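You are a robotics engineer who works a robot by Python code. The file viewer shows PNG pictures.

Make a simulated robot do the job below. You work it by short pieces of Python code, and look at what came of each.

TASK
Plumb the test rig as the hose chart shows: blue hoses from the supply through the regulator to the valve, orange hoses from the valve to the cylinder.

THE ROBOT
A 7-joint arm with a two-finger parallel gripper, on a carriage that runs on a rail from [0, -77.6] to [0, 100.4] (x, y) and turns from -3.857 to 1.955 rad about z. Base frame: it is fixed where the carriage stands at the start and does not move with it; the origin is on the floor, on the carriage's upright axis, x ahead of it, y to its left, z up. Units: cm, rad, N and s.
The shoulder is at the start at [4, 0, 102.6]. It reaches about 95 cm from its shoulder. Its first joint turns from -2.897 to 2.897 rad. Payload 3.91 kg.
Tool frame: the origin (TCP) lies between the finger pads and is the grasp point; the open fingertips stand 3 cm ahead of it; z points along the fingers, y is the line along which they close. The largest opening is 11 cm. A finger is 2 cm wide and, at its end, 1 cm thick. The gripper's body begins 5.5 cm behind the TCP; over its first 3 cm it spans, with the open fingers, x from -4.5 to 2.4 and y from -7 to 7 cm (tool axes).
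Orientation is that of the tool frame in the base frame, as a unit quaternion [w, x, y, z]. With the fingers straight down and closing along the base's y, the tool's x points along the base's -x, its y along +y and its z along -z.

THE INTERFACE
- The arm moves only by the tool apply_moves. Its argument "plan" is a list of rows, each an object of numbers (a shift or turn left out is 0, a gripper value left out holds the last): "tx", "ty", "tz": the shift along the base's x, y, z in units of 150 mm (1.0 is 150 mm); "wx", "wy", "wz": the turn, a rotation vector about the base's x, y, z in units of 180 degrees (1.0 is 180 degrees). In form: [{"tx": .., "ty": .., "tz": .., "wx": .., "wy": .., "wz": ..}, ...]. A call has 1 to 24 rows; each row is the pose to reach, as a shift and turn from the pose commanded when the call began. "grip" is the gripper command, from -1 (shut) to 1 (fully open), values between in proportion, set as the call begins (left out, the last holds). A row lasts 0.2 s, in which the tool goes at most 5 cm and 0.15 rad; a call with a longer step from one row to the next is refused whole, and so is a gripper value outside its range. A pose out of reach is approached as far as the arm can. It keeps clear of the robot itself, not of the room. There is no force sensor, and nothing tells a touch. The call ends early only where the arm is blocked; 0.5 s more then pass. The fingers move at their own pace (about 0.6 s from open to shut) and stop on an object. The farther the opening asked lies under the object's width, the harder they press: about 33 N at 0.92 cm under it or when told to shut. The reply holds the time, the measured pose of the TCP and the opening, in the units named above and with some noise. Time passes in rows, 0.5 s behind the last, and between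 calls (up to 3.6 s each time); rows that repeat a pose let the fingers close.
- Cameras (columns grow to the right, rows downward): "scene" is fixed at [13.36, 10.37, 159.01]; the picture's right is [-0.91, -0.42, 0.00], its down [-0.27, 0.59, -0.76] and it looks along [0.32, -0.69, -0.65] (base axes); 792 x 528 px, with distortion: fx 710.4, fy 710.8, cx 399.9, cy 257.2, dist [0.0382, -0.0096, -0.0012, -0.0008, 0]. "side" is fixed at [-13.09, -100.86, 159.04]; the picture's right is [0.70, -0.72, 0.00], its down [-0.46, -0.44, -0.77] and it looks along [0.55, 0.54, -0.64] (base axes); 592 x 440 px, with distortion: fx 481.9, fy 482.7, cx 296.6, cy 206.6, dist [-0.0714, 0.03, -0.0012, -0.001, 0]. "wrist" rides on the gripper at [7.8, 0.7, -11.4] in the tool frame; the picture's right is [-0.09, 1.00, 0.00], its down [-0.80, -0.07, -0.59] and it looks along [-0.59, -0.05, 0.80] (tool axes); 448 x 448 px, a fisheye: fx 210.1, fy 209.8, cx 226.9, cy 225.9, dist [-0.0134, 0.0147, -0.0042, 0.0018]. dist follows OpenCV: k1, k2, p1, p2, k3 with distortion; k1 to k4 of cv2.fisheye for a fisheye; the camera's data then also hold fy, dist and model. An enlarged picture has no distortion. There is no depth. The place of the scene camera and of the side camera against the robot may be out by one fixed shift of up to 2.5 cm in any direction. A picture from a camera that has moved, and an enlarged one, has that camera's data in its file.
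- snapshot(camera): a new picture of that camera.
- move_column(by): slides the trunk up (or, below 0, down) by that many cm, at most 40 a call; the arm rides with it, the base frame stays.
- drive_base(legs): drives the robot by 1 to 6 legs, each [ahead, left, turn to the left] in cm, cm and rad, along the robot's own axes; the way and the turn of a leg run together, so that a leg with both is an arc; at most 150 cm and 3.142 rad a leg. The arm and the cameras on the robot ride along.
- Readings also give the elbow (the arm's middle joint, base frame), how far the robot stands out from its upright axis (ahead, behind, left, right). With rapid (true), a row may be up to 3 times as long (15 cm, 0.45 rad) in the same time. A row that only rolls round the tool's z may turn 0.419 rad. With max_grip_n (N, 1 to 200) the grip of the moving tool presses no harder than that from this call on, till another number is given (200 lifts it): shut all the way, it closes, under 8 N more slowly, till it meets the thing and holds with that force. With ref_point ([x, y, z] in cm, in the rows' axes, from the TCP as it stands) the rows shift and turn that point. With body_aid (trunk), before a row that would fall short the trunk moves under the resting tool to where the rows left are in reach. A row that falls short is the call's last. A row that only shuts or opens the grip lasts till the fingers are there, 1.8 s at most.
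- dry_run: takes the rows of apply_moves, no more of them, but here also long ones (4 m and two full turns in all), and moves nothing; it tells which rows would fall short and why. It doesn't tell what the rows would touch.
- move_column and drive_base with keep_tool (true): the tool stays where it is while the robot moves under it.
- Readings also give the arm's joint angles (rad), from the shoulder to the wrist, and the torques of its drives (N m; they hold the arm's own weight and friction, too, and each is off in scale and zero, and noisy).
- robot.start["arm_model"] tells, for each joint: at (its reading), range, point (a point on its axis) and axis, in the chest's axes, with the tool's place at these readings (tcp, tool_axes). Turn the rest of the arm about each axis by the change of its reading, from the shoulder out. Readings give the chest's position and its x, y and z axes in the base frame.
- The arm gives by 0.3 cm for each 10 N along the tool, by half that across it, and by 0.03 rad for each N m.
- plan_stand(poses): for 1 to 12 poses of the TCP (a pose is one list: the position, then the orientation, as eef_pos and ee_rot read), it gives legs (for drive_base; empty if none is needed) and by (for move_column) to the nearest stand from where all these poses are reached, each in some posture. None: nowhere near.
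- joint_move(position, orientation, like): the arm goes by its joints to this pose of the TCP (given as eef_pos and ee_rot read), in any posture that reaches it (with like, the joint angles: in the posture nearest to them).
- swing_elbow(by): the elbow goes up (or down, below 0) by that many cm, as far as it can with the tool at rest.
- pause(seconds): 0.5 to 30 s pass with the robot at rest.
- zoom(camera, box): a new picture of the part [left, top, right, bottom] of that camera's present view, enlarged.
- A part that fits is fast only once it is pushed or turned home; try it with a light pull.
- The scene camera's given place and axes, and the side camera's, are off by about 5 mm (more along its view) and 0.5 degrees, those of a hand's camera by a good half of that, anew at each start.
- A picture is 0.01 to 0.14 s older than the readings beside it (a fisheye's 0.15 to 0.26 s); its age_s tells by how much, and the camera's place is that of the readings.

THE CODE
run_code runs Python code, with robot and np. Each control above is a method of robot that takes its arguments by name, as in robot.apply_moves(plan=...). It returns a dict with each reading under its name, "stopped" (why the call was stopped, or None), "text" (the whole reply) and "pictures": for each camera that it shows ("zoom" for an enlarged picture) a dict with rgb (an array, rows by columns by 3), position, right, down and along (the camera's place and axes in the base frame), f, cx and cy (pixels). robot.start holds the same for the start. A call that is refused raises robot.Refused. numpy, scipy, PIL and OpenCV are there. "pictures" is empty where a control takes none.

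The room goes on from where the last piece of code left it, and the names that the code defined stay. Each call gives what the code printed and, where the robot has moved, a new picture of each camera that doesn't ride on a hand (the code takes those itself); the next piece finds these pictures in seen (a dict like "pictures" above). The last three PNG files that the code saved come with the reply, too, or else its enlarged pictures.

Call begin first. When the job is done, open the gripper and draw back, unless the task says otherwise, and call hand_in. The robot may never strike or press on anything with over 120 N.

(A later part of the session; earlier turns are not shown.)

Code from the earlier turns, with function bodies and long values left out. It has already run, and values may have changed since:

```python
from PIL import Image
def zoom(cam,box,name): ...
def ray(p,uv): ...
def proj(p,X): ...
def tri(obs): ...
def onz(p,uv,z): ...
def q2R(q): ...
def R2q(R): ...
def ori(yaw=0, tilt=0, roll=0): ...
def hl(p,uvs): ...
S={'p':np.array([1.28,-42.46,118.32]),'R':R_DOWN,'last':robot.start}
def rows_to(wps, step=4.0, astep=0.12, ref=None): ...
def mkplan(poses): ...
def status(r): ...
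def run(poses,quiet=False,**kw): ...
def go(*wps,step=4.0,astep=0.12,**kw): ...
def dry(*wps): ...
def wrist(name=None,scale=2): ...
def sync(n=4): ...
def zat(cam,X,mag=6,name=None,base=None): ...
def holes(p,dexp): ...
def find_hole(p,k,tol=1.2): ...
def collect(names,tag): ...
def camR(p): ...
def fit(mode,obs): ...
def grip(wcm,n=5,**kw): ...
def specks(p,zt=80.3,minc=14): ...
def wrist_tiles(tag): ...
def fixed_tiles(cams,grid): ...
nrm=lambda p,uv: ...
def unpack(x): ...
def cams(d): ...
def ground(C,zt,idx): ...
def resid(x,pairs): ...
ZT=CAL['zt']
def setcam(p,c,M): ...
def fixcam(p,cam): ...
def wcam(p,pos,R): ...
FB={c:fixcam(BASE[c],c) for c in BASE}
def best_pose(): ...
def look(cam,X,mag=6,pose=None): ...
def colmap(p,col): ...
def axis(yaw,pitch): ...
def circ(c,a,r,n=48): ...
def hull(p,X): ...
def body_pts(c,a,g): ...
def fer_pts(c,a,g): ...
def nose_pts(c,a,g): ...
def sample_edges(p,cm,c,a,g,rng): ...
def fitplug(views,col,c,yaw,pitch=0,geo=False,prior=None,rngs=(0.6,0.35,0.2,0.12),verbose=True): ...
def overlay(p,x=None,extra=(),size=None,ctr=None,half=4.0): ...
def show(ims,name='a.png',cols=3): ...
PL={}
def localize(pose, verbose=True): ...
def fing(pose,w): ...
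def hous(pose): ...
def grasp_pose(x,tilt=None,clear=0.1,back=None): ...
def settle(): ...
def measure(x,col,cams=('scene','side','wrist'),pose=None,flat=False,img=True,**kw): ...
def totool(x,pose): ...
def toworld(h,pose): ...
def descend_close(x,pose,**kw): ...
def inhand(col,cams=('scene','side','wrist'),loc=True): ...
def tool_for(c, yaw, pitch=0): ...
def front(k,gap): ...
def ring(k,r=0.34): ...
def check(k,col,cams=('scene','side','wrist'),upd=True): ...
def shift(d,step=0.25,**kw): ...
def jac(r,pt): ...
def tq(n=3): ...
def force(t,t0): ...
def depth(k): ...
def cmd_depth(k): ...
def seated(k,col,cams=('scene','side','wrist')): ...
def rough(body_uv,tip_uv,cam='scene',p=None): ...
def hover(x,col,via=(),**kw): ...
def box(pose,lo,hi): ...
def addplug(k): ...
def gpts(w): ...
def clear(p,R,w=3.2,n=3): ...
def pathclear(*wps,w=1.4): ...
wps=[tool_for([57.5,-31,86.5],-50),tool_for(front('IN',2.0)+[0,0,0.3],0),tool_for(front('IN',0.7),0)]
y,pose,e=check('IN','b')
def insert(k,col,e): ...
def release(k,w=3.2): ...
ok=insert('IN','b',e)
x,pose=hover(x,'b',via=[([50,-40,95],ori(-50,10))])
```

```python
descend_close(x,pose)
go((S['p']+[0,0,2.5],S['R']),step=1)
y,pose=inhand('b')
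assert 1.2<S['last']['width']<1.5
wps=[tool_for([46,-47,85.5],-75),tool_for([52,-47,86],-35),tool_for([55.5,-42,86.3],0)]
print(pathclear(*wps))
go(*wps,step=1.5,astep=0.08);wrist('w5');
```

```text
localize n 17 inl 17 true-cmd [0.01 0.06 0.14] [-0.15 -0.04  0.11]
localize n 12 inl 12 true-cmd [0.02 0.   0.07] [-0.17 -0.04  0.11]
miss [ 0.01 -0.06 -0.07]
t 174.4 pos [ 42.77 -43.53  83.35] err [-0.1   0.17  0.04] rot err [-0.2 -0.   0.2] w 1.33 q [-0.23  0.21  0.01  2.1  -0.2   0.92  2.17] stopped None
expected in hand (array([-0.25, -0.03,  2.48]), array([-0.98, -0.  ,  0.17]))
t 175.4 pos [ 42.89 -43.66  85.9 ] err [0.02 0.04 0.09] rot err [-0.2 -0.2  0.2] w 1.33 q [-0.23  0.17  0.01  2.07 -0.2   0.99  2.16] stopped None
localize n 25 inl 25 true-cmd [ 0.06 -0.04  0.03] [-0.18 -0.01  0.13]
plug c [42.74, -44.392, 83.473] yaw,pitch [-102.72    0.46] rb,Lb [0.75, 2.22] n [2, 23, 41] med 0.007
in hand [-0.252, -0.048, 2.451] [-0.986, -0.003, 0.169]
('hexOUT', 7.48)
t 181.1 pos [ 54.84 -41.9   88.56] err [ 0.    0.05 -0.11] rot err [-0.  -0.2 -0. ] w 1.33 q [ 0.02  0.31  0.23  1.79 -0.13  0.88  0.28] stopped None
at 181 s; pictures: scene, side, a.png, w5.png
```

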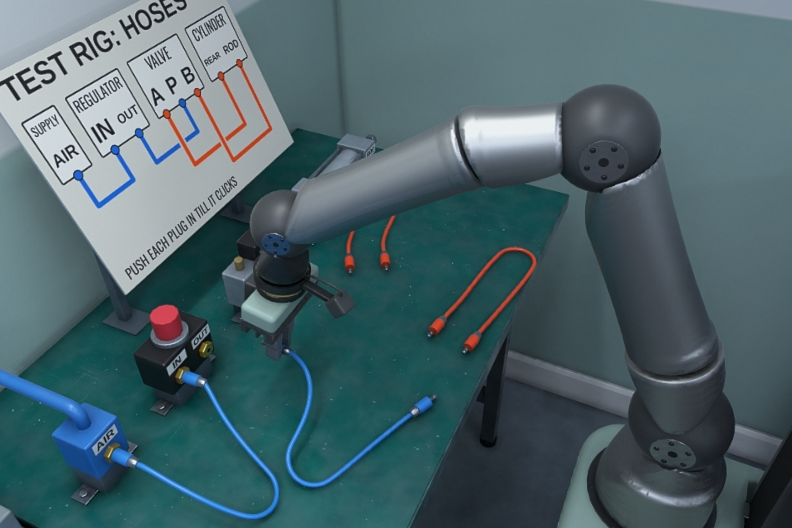

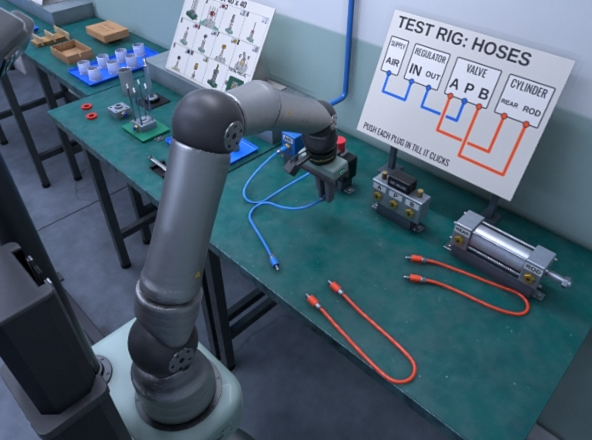

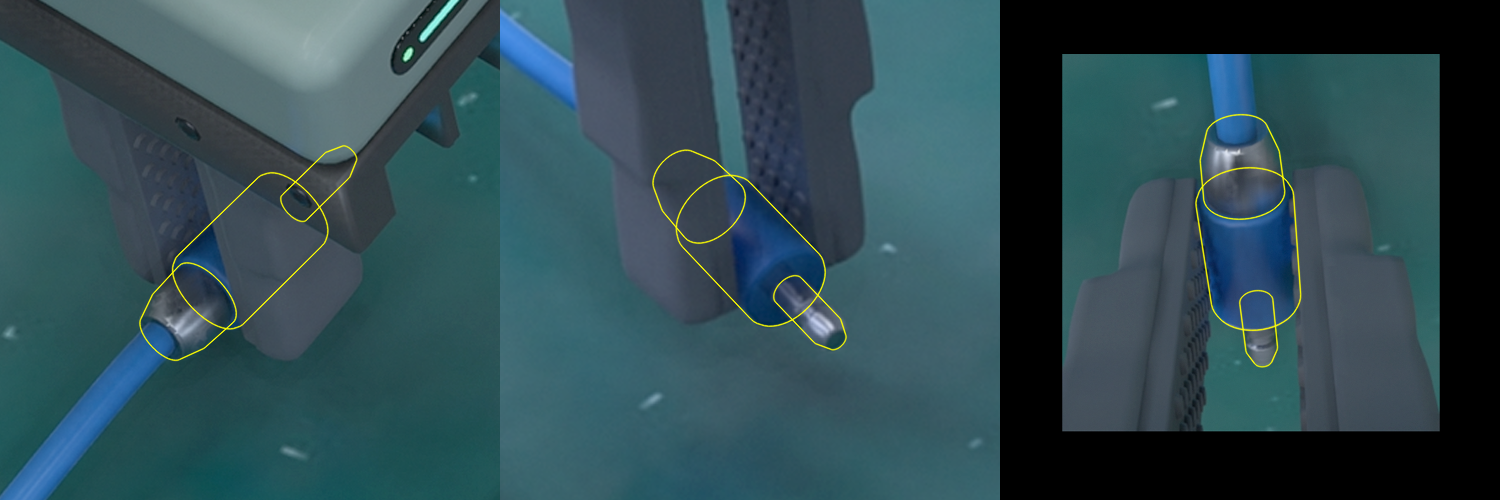

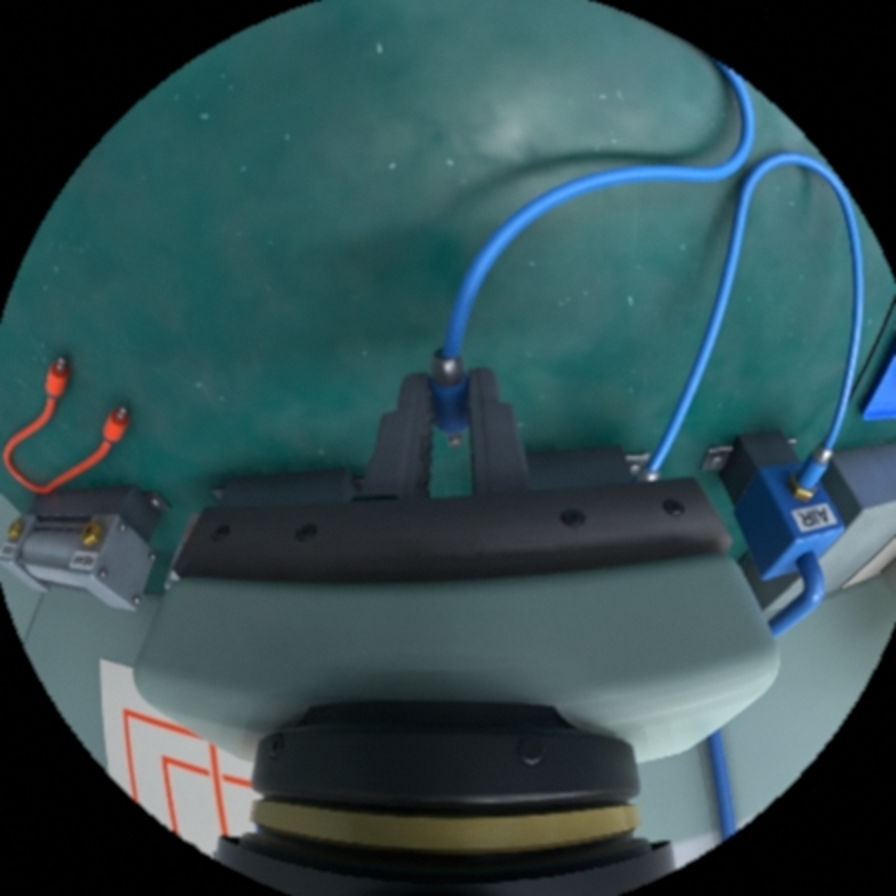

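```python
wps=[tool_for(front('OUT',2.0)+[0,0,0.1],0),tool_for(front('OUT',0.7),0)]
print(pathclear(*wps),clear(*tool_for(front('OUT',-1.5),0)))
go(wps[0],step=1.5,astep=0.08);go(wps[1],step=0.5)
y,pose,e=check('OUT','b')
```

```text
('plugIN', 2.1) [('hexOUT', 0.44), ('hexIN', 0.95), ('reg', 0.96)]
t 182.4 pos [ 58.46 -37.5   88.49] err [-0.04  0.12 -0.19] rot err [ 0.  -0.2 -0.2] w 1.33 q [-0.04  0.43  0.27  1.63 -0.2   0.94  0.38] stopped None
t 183.5 pos [ 59.73 -37.63  88.48] err [-0.07 -0.01 -0.1 ] rot err [ 0.  -0.2 -0.2] w 1.33 q [-0.04  0.46  0.26  1.58 -0.2   0.96  0.38] stopped None
localize n 25 inl 25 true-cmd [-0.06  0.07 -0.04] [-0.02 -0.1  -0.19]
plug c [60.422, -37.586, 86.154] yaw,pitch [-0.1   0.65] rb,Lb [0.75, 2.22] n [8, 2, 28] med 0.005
in hand [-0.272, -0.041, 2.468] [-0.987, -0.001, 0.159] | tip-port [-0.737, 0.07, -0.028] | torques [0.69, -18.99, 1.94, -8.34, 0.06, -0.26, 0.03]
at 184 s; pictures: scene, side, a.png
```

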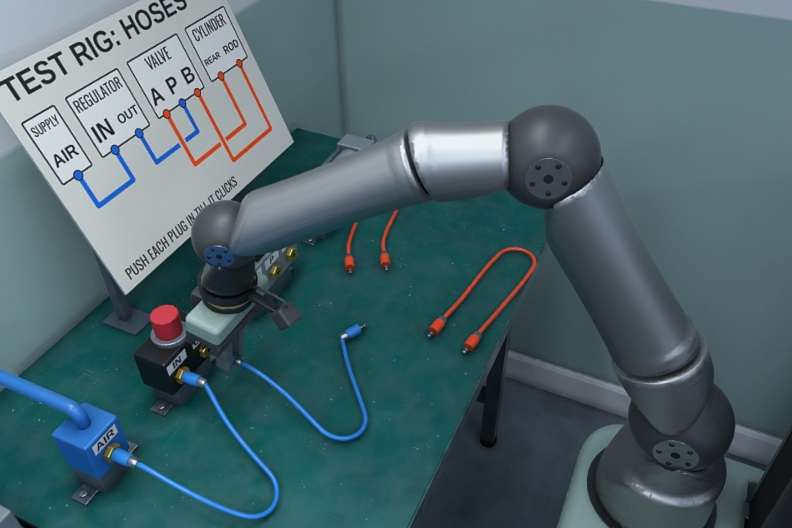

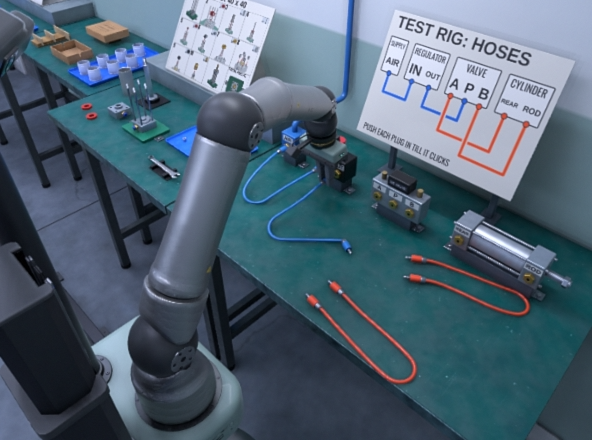

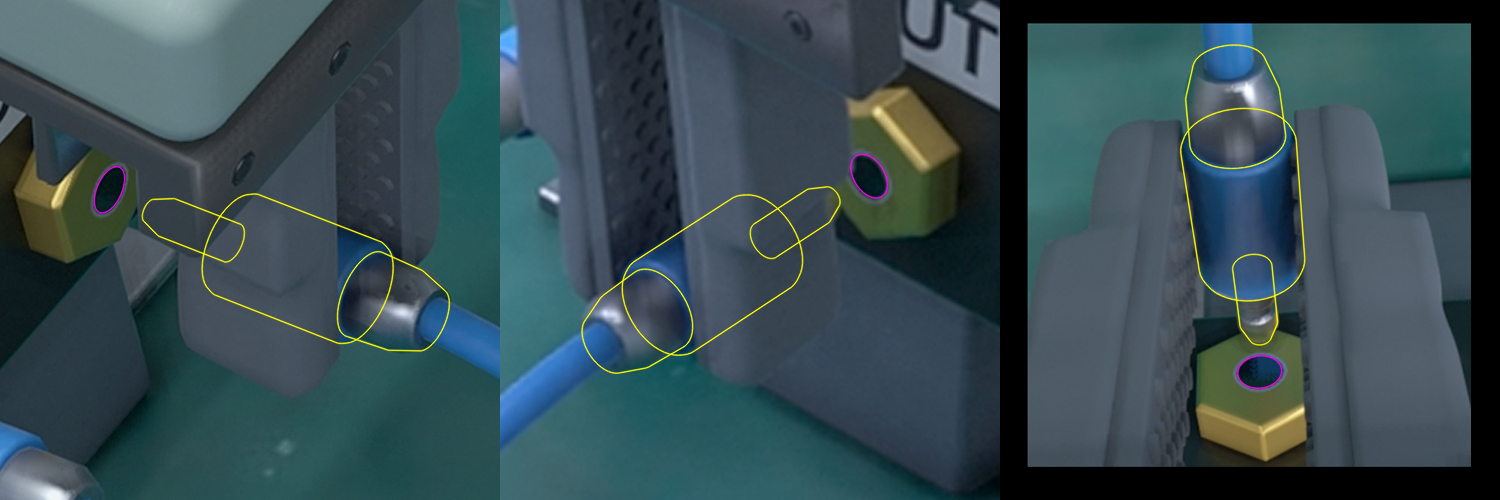

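```python
ok=insert('OUT','b',e);print(ok)
if ok:
    release('OUT',3.0);show(seated('OUT','b'));wrist('w5')
```

```text
at mouth [-0.27 -0.   -0.04]
0.3 [0.27 0.   0.04] [-0.07  0.13 -0.17]
0.7 [0.51 0.01 0.03] [ 3.9  -1.8  -0.75]
1.1 [0.88 0.01 0.03] [ 6.11 -0.63 -1.15]
1.4 [1.01 0.01 0.03] [10.59  0.56 -1.68]
1.65 [1.28 0.01 0.02] [10.53 -0.23 -0.7 ]
1.9 [1.49 0.01 0.02] [13.48  0.82 -1.29]
2.1 [1.49 0.01 0.02] [16.36  0.27 -1.14]
pull 1.5 [1.5  0.01 0.02] [-0.81 -0.1  -2.37]
pull 1.15 [1.49 0.   0.03] [-9.37 -1.25  0.31]
True
home [1.49 0.01 0.01]
t 205.9 pos [ 59.07 -37.55  94.59] err [-0.13  0.14  0.03] rot err [ 0.1 -0.  -0.3] w 2.95 q [-0.04  0.4   0.27  1.5  -0.17  1.1   0.35] stopped None
localize n 39 inl 38 true-cmd [-0.08  0.17 -0.03] [ 0.03  0.13 -0.16]
plug c [62.634, -37.645, 86.239] yaw,pitch [ 0.03 -0.18] rb,Lb [0.75, 2.22] n [71, 53, 67] med 0.009
OUT depth 1.475
at 206 s; pictures: scene, side, a.png, w5.png
```

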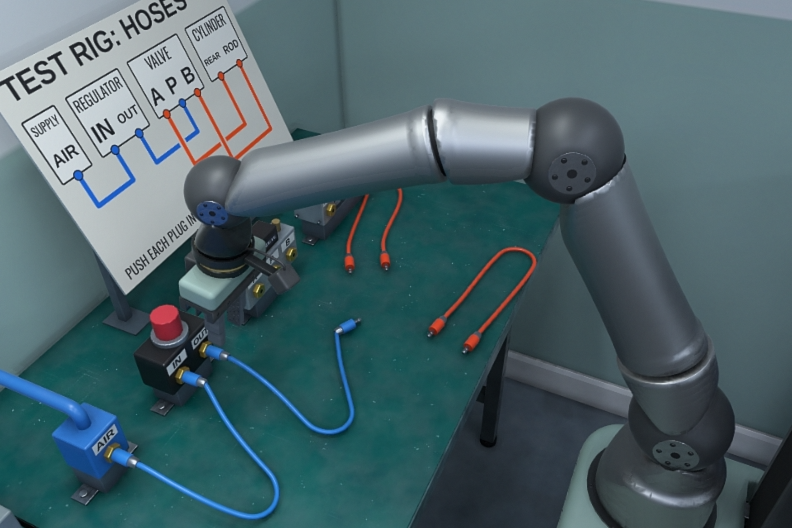

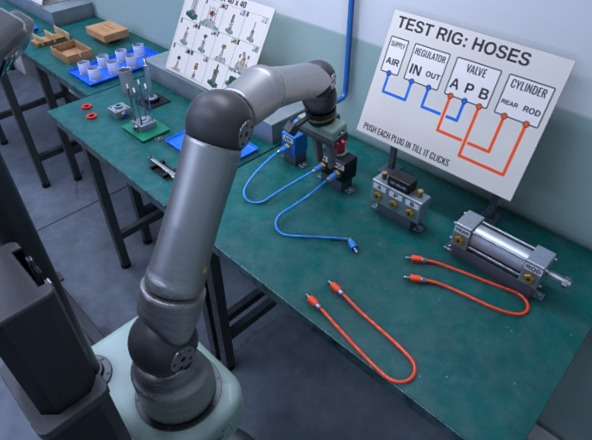

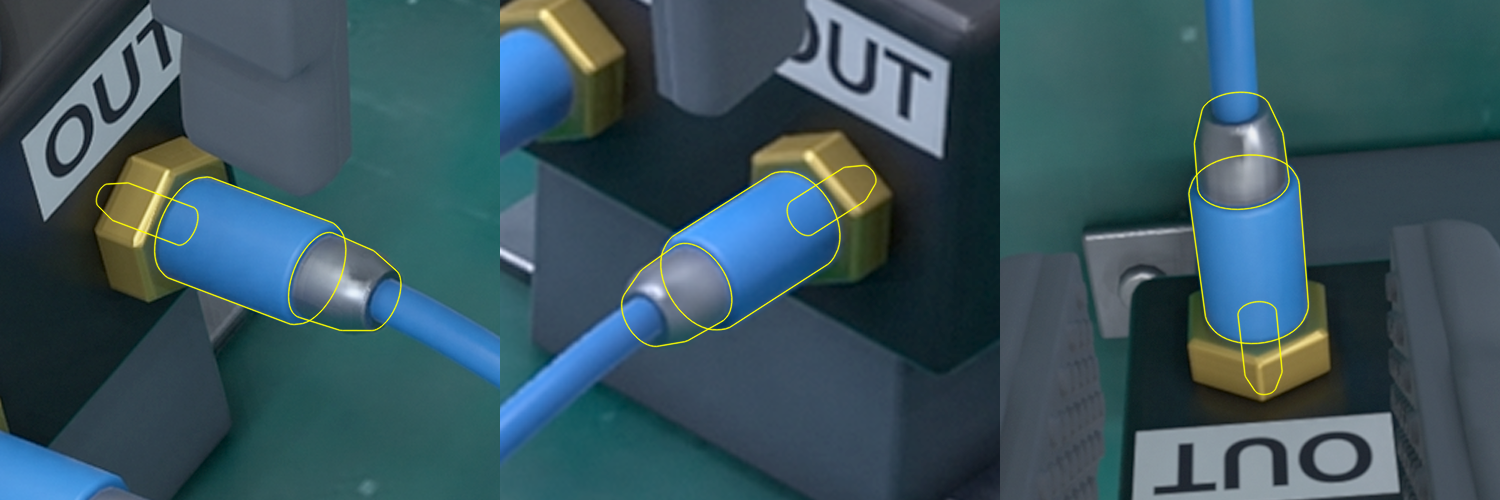

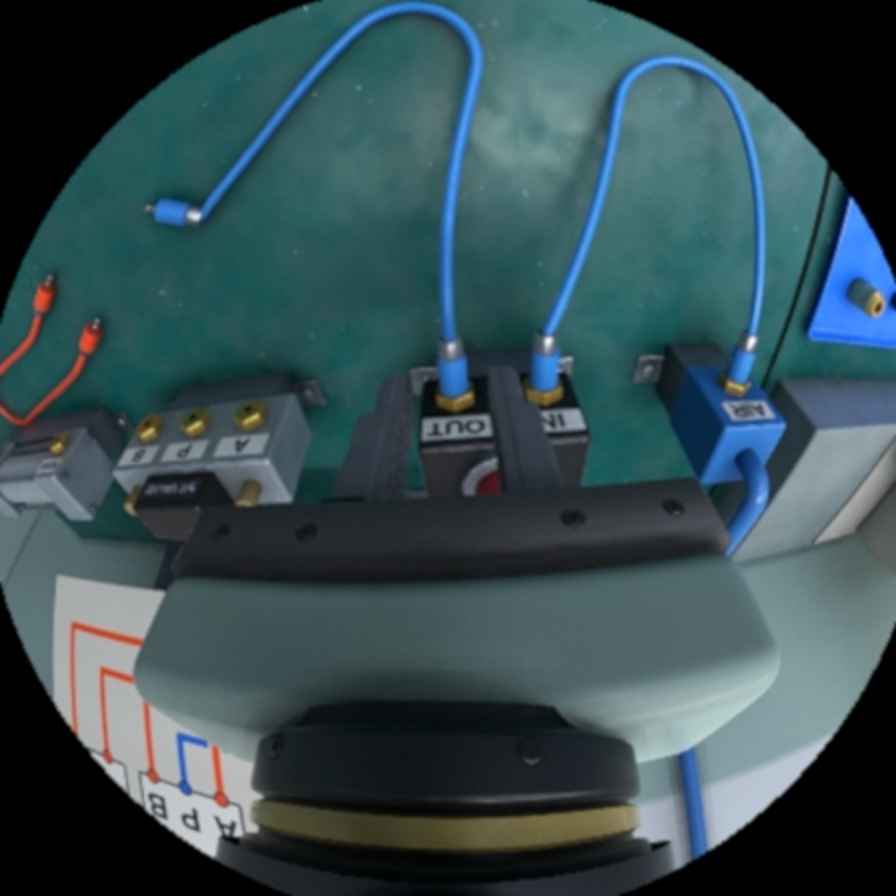

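```python
x=rough((348,325),(360,320));print(x,np.degrees(x[3]))
x=measure(x,'b',cams=('scene','side'),flat=True)
dry(([52,-48,95],ori(-50,10)),grasp_pose(x))
x,pose=hover(x,'b',via=[([52,-48,95],ori(-50,10))])
print(clear(*grasp_pose(x)))
```

```text
[ 51.28 -54.1   80.98  -2.17   0.     0.75   2.22] -124.57478099465894
plug c [51.232, -53.805, 81.001] yaw,pitch [-115.83   -3.45] rb,Lb [0.75, 2.22] n [71, 71] med 0.007
every row is in reach
t 211.5 pos [ 51.5  -53.04  86.76] err [-0.05  0.11 -0.18] rot err [0.  0.  0.1] w 2.95 q [-0.09  0.35 -0.12  1.78 -0.13  1.09  2.08] stopped None
localize n 24 inl 24 true-cmd [ 0.07 -0.06 -0.03] [0.02 0.15 0.1 ]
plug c [51.237, -53.824, 80.986] yaw,pitch [-117.5    -0.92] rb,Lb [0.75, 2.22] n [53, 72, 69] med 0.007
[('hexP', 5.69), ('hexA', 5.71), ('vtop', 6.08)]
at 212 s; pictures: scene, side, a.png
```

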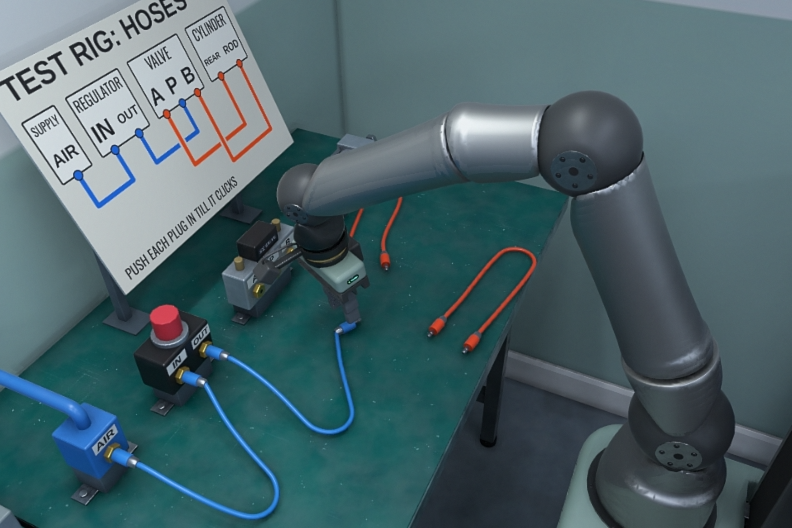

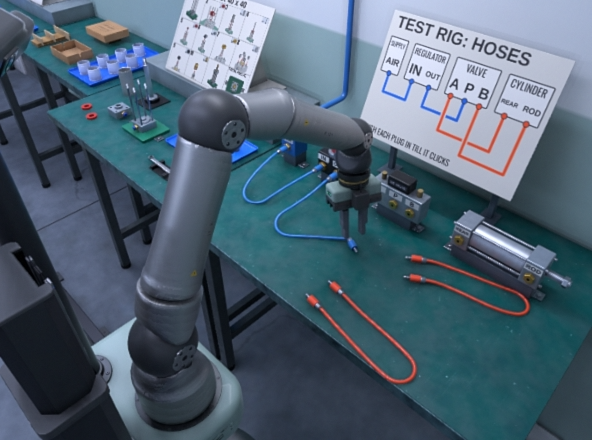

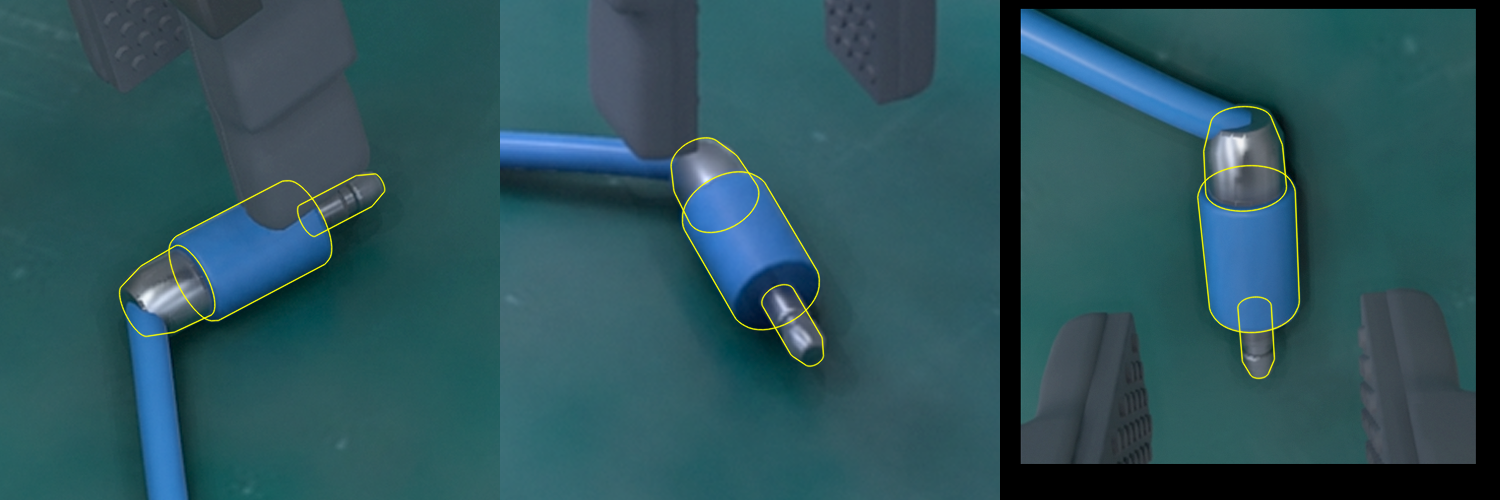

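```python
descend_close(x,pose)
go((S['p']+[0,0,2.5],S['R']),step=1)
y,pose=inhand('b');Image.open('a.png').save('b.png')
assert 1.2<S['last']['width']<1.5
wps=[tool_for([53,-54.5,85.5],-70),tool_for([56,-55,86.3],-15),tool_for(front('P',2.0)+[0,0,0.1],0),tool_for(front('P',0.7),0)]
c=pathclear(*wps);print(c,clear(*tool_for(front('P',-1.5),0)));assert c[1]>1
go(*wps[:3],step=1.5,astep=0.08);go(wps[3],step=0.5)
y,pose,e=check('P','b')
```

```text
localize n 14 inl 14 true-cmd [-0.02  0.01 -0.11] [-0.03  0.14 -0.04]
localize n 14 inl 14 true-cmd [-0.05  0.   -0.09] [-0.03  0.14 -0.03]
miss [-0.03 -0.    0.03]
t 216.3 pos [ 51.46 -53.13  83.45] err [-0.13  0.05 -0.11] rot err [-0.1  0.2 -0.1] w 1.37 q [-0.07  0.4  -0.09  1.82 -0.14  1.01  2.13] stopped None
expected in hand (array([-0.27,  0.03,  2.57]), array([-0.98,  0.  ,  0.19]))
t 217.4 pos [ 51.5  -53.23  86.05] err [-0.09 -0.05 -0.01] rot err [-0.1  0.2 -0.1] w 1.37 q [-0.07  0.36 -0.09  1.79 -0.14  1.08  2.12] stopped None
localize n 19 inl 19 true-cmd [-0.01 -0.03 -0.06] [ 0.01  0.16 -0.05]
plug c [51.211, -53.811, 83.491] yaw,pitch [-117.67   -0.63] rb,Lb [0.75, 2.22] n [4, 27, 35] med 0.008
in hand [-0.259, -0.044, 2.595] [-0.983, -0.002, 0.186]
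('hexP', 2.4) [('hexP', 0.45), ('hexA', 0.82), ('hexB', 0.9)]
t 224.0 pos [ 58.41 -54.99  88.78] err [-0.01  0.1  -0.03] rot err [-0.  -0.3 -0. ] w 1.37 q [ 0.31  0.38  0.26  1.7  -0.11  0.89 -0.01] stopped None
t 224.9 pos [ 59.79 -55.08  88.64] err [ 0.07  0.01 -0.07] rot err [ 0.  -0.3 -0.1] w 1.37 q [ 0.29  0.41  0.26  1.65 -0.12  0.91 -0.  ] stopped None
localize n 25 inl 25 true-cmd [-0.02  0.07  0.03] [-0.11 -0.11  0.04]
plug c [60.46, -55.05, 86.237] yaw,pitch [0.16 0.76] rb,Lb [0.75, 2.22] n [7, 0, 27] med 0.003
in hand [-0.277, -0.031, 2.608] [-0.985, -0.0, 0.174] | tip-port [-0.699, 0.086, 0.059] | torques [0.67, -18.52, 1.72, -8.23, 0.14, -0.3, 0.06]
at 225 s; pictures: scene, side, b.png, a.png
```

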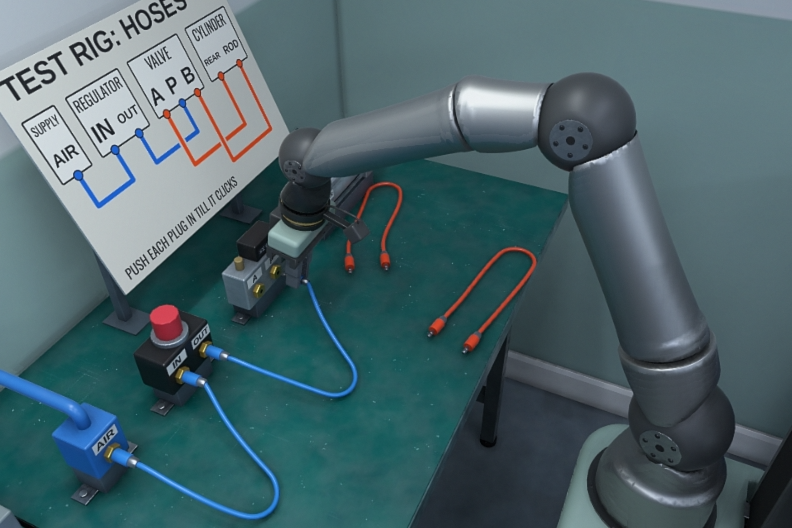

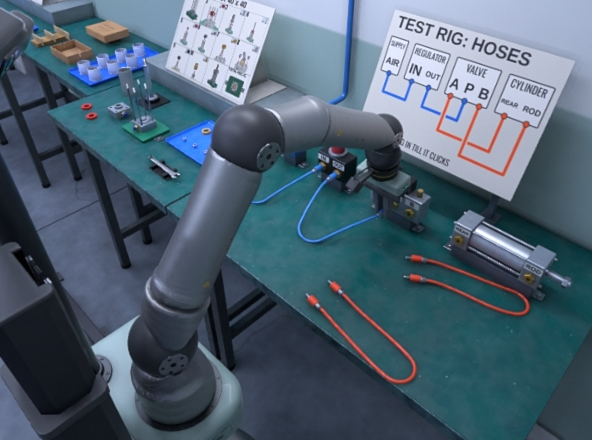

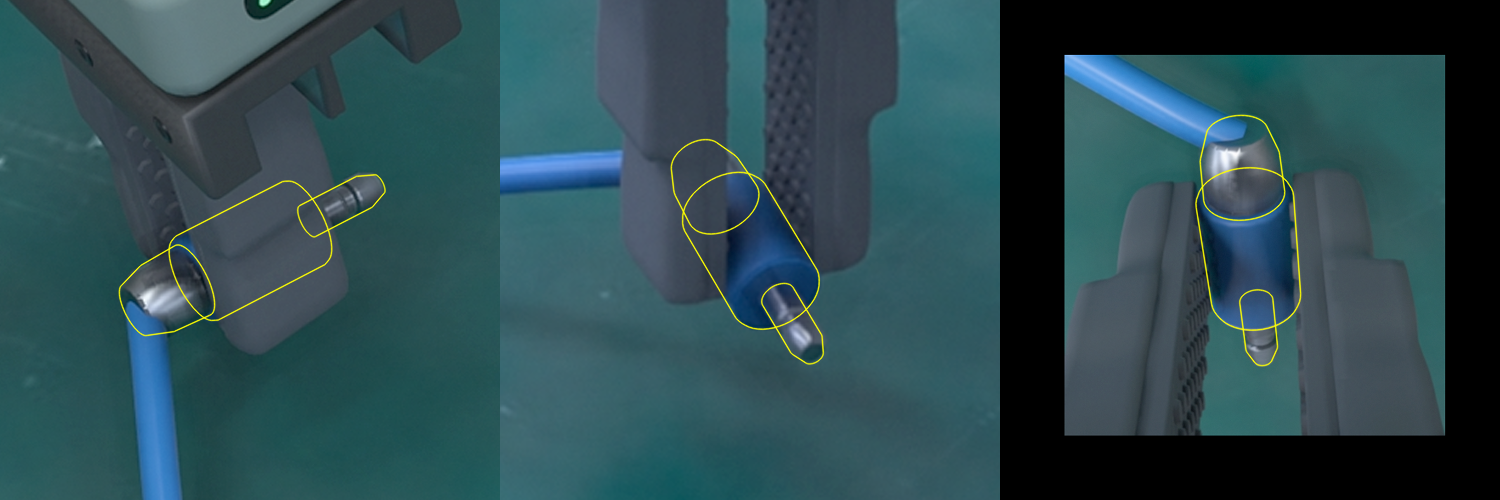

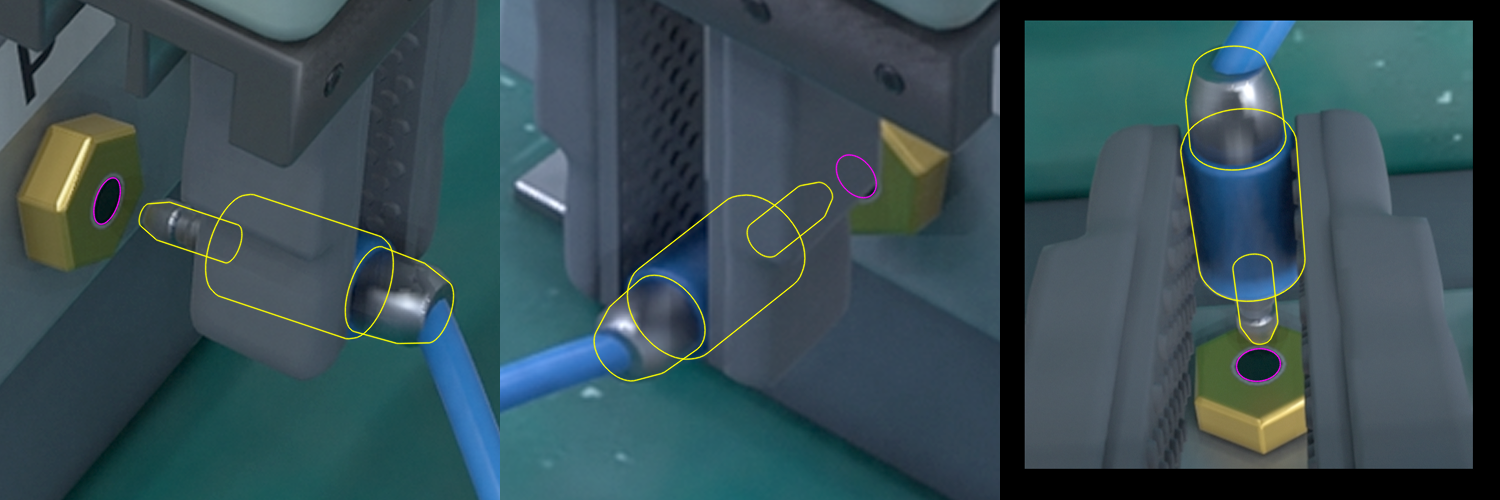

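```python
ok=insert('P','b',e);print(ok)
if ok:
    release('P',3.0);show(seated('P','b'));wrist('w5')
```

```text
at mouth [-0.28  0.02  0.03]
0.3 [ 0.27  0.04 -0.05] [-0.15  0.19  0.4 ]
0.7 [ 0.51  0.02 -0.  ] [ 4.17  0.19 -0.36]
1.1 [ 0.87  0.02 -0.  ] [5.55 0.11 0.12]
1.4 [ 1.02  0.01 -0.01] [10.75  0.06 -0.8 ]
1.65 [ 1.31  0.01 -0.01] [10.21 -0.56 -2.91]
1.9 [ 1.5   0.01 -0.01] [11.62  0.53 -2.6 ]
2.1 [ 1.5   0.01 -0.01] [15.97  1.11 -2.72]
2.25 [ 1.5   0.01 -0.01] [20.22  0.32 -2.94]
pull 1.5 [1.49 0.01 0.  ] [-0.25  0.4  -1.84]
pull 1.15 [1.48 0.01 0.01] [-9.79 -0.39 -0.05]
True
home [ 1.5   0.01 -0.01]
t 249.5 pos [ 59.01 -54.93  94.5 ] err [-0.03  0.24 -0.09] rot err [-0.1  0.  -0. ] w 2.94 q [ 0.3   0.35  0.26  1.57 -0.09  1.04 -0.02] stopped None
localize n 36 inl 33 true-cmd [-0.02  0.15 -0.08] [-0.18  0.07 -0.01]
plug c [62.625, -55.119, 86.215] yaw,pitch [0.   0.04] rb,Lb [0.75, 2.22] n [70, 32, 68] med 0.005
P depth 1.466
at 250 s; pictures: scene, side, a.png, w5.png
```

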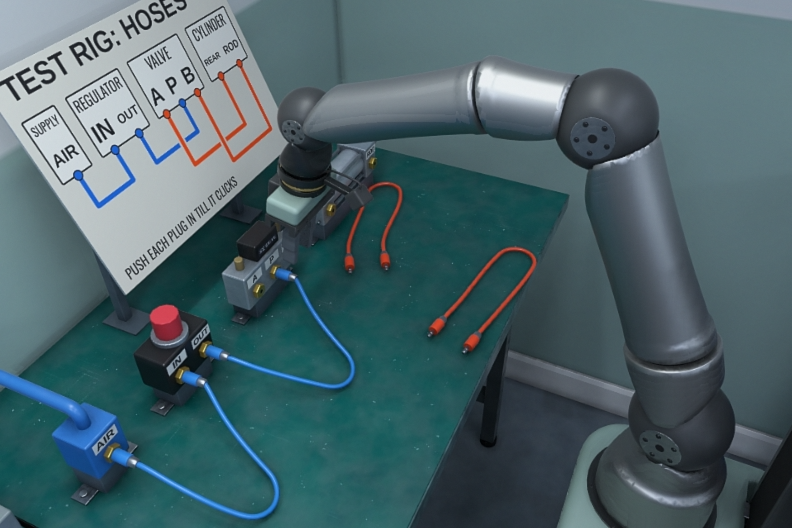

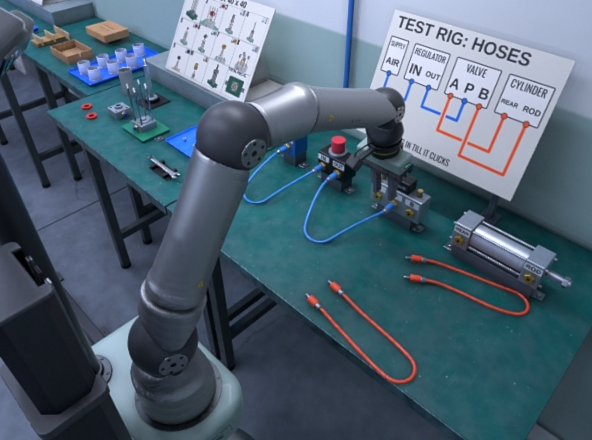

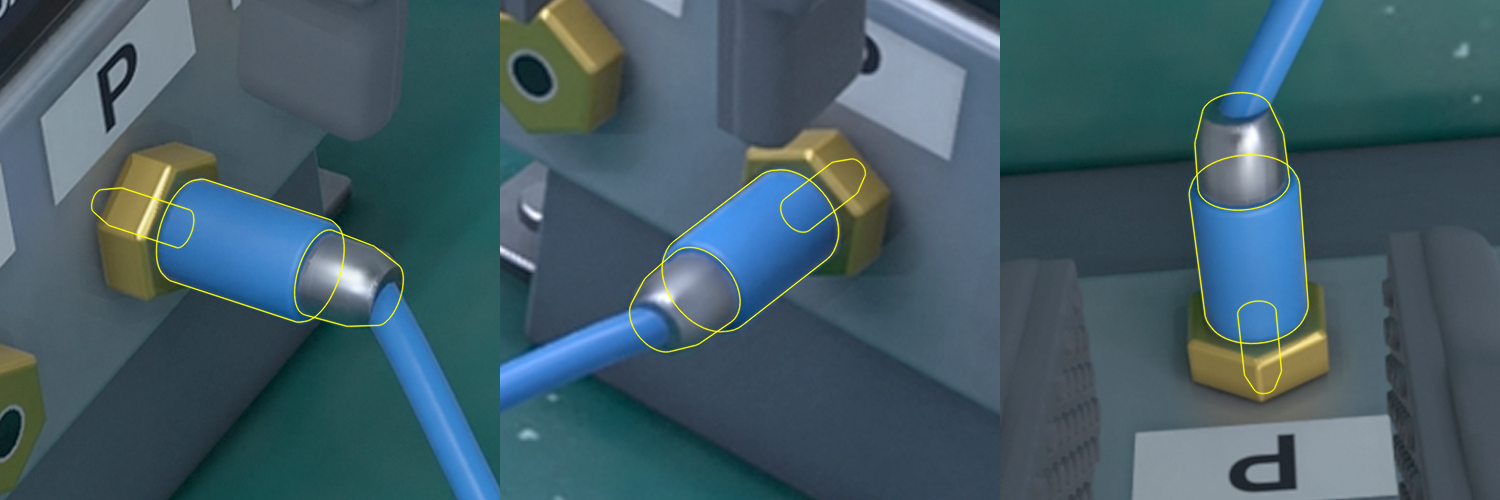

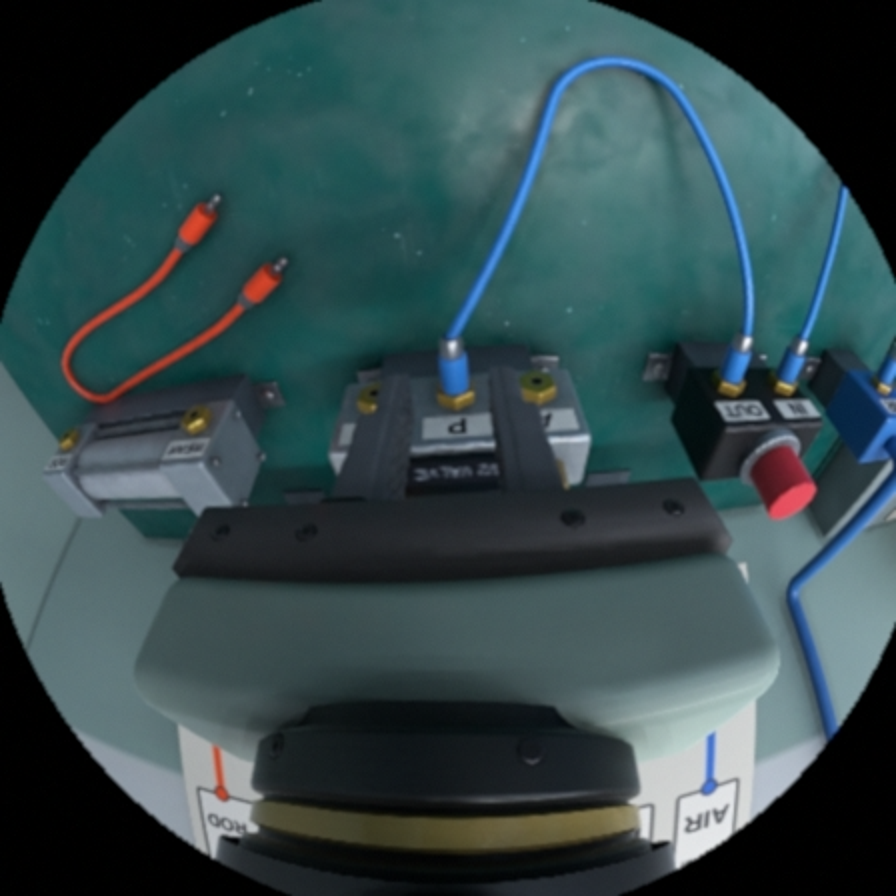

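```python
x=measure(PL['o1b'],'o',cams=('scene','side'),flat=True)
dry(([53,-62,96],ori(60,10)),grasp_pose(x))
x,pose=hover(x,'o',via=[([53,-62,96],ori(60,10))])
print(clear(*grasp_pose(x)))
```

```text
plug c [52.682, -69.92, 80.983] yaw,pitch [120.31  -0.73] rb,Lb [0.736, 2.22] n [79, 81] med 0.005
every row is in reach
t 255.4 pos [ 52.82 -70.61  86.82] err [-0.23 -0.06 -0.12] rot err [ 0.2  0.  -0. ] w 2.94 q [ 0.83  0.57  0.56  1.52 -0.18  1.26 -2.35] stopped None
localize n 22 inl 22 true-cmd [-0.17 -0.11 -0.07] [ 0.16 -0.   -0.04]
plug c [52.666, -69.913, 80.987] yaw,pitch [120.62  -0.42] rb,Lb [0.741, 2.22] n [80, 57, 68] med 0.008
[('hexREAR', 4.25), ('cyl', 4.48), ('valve', 8.17)]
at 256 s; pictures: scene, side, a.png
```

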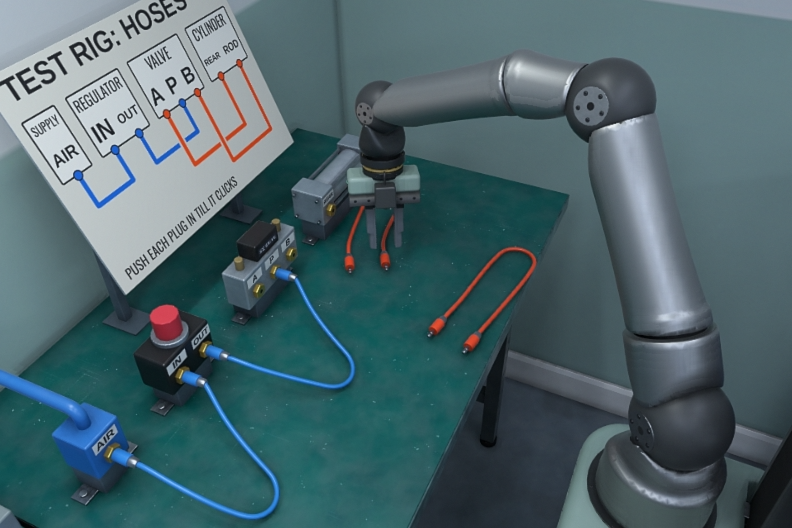

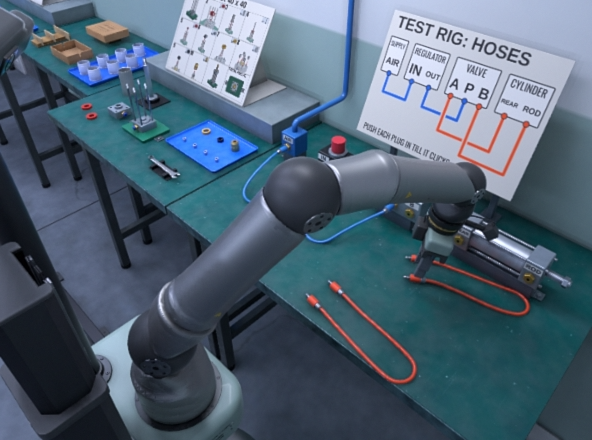

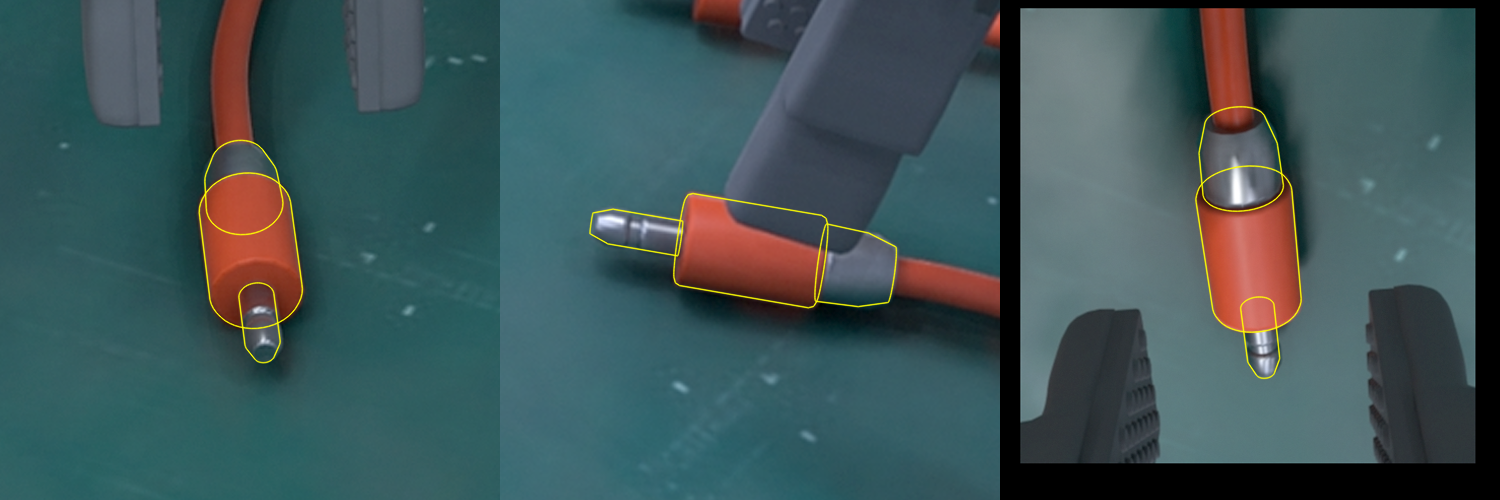

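```python
descend_close(x,pose)
go((S['p']+[0,0,2.5],S['R']),step=1)
y,pose=inhand('o')
assert 1.2<S['last']['width']<1.5
wps=[tool_for([47,-65,86],110),tool_for([45,-59,88],70),tool_for([48,-55,89.5],35)]
c=pathclear(*wps);print(c)
go(*wps,step=1.5,astep=0.08);wrist('w5');
```

```text
localize n 14 inl 13 true-cmd [-0.12 -0.04 -0.04] [0.29 0.02 0.12]
localize n 14 inl 14 true-cmd [-0.06 -0.09 -0.01] [0.28 0.03 0.12]
miss [ 0.06 -0.05  0.03]
t 260.2 pos [ 53.18 -70.55  83.42] err [ 0.02 -0.05 -0.06] rot err [0.4 0.1 0.2] w 1.36 q [ 0.82  0.62  0.55  1.56 -0.2   1.19 -2.34] stopped None
expected in hand (array([-0.35,  0.03,  2.59]), array([-0.98, -0.  ,  0.19]))
t 261.3 pos [ 53.09 -70.41  85.87] err [-0.07  0.09 -0.11] rot err [0.4 0.1 0.2] w 1.36 q [ 0.82  0.59  0.56  1.53 -0.19  1.24 -2.35] stopped None
localize n 20 inl 20 true-cmd [-0.08  0.   -0.  ] [ 0.24 -0.01  0.15]
plug c [52.677, -69.706, 83.619] yaw,pitch [119.78  -6.42] rb,Lb [0.677, 2.22] n [79, 25, 65] med 0.017
in hand [-0.456, -0.056, 2.483] [-0.958, -0.017, 0.286]
('cyl', 5.74)
t 266.8 pos [ 46.92 -55.61  91.72] err [-0.12  0.02 -0.03] rot err [ 0.2 -0.2 -0. ] w 1.36 q [ 0.74  0.07  0.53  2.04  0.24  0.86 -0.97] stopped None
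at 267 s; pictures: scene, side, a.png, w5.png
```

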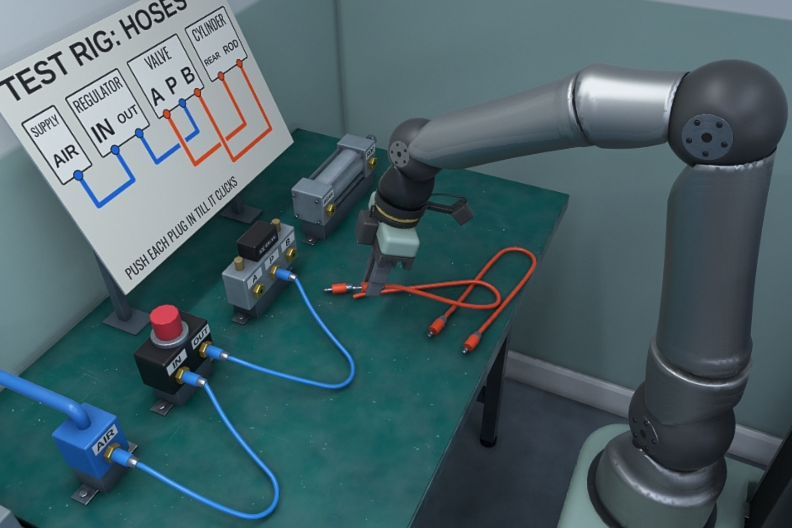

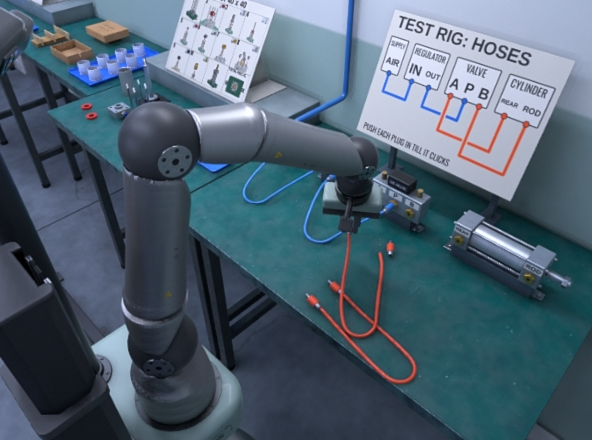

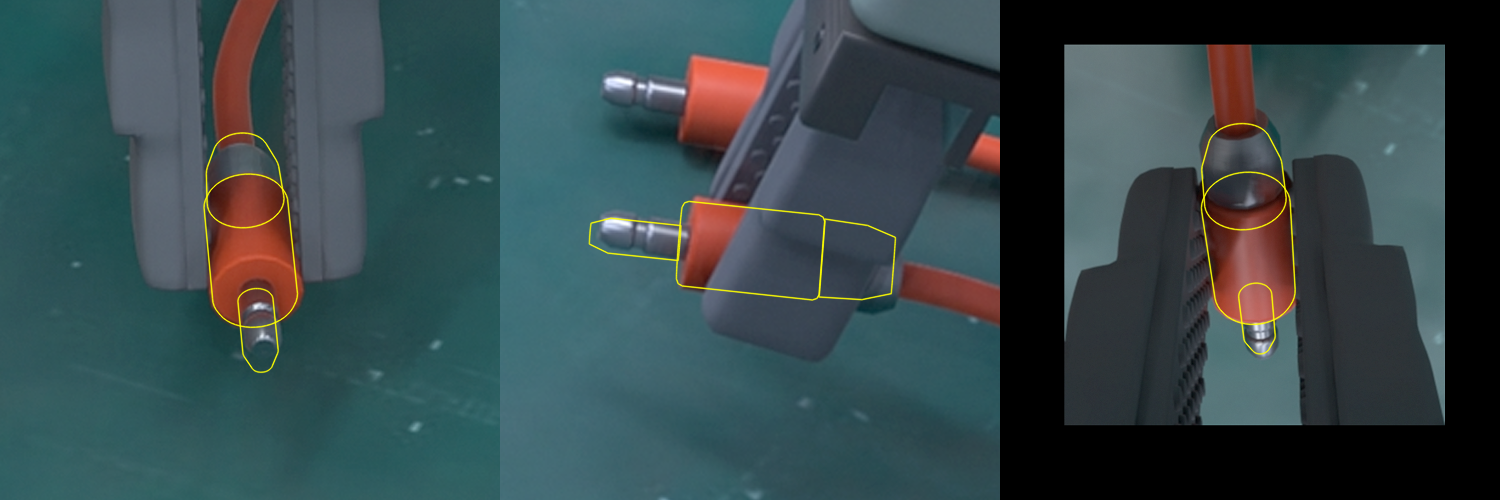

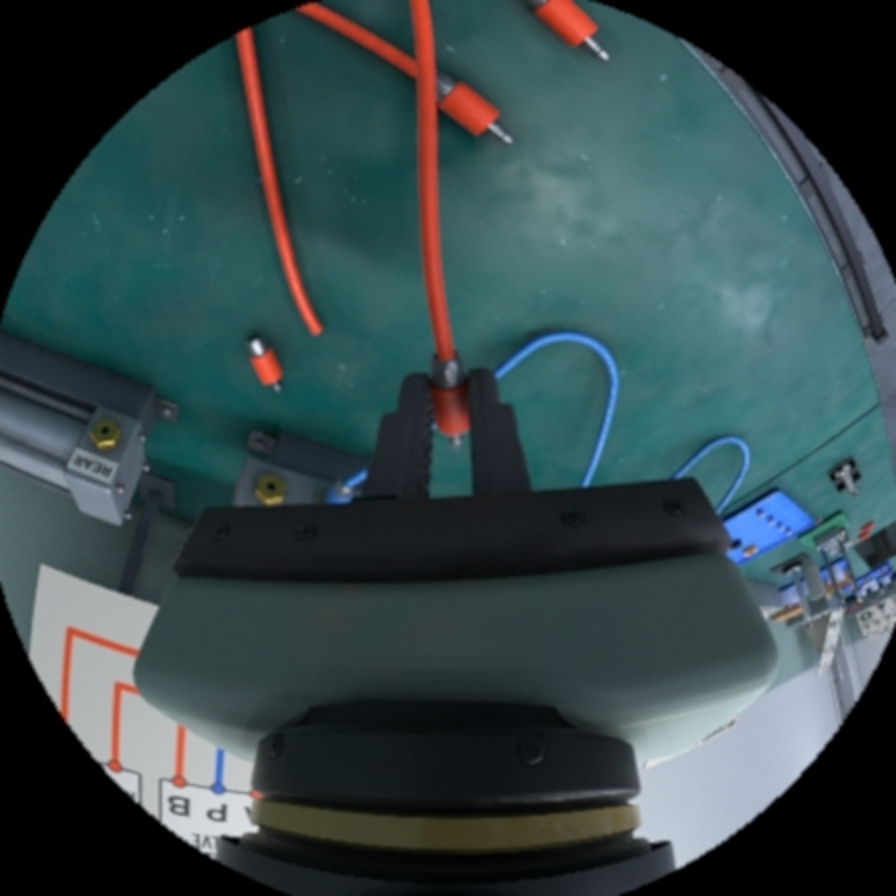

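```python
c=onz(FB['scene'],(340,289),ZT+0.76);print(c)
pose=localize(best_pose())
show([overlay(look(cam,c+[-2,0,0],m,pose),ctr=c+[-2,0,0],half=6) for cam,m in(('scene',6),('side',6),('wrist',4))],'a.png')
r=robot.pause(seconds=2);S['last']=r;print(r['joint torques'])
show([overlay(look(cam,c+[-2,0,0],m,pose),ctr=c+[-2,0,0],half=6) for cam,m in(('scene',6),('side',6),('wrist',4))],'b.png')
c2=np.array([42,-65,82.])
show([overlay(look(cam,c2,m,pose),ctr=c2,half=18,size=750) for cam,m in(('scene',2),('side',3))],'c.png')
```

```text
[ 56.21 -60.64  80.98]
localize n 38 inl 38 true-cmd [-0.07  0.08 -0.  ] [ 0.07 -0.01 -0.01]
[0.81, -10.66, 1.12, -8.2, 0.33, -0.26, 0.06]
at 270 s; pictures: scene, side, a.png, b.png, c.png
```

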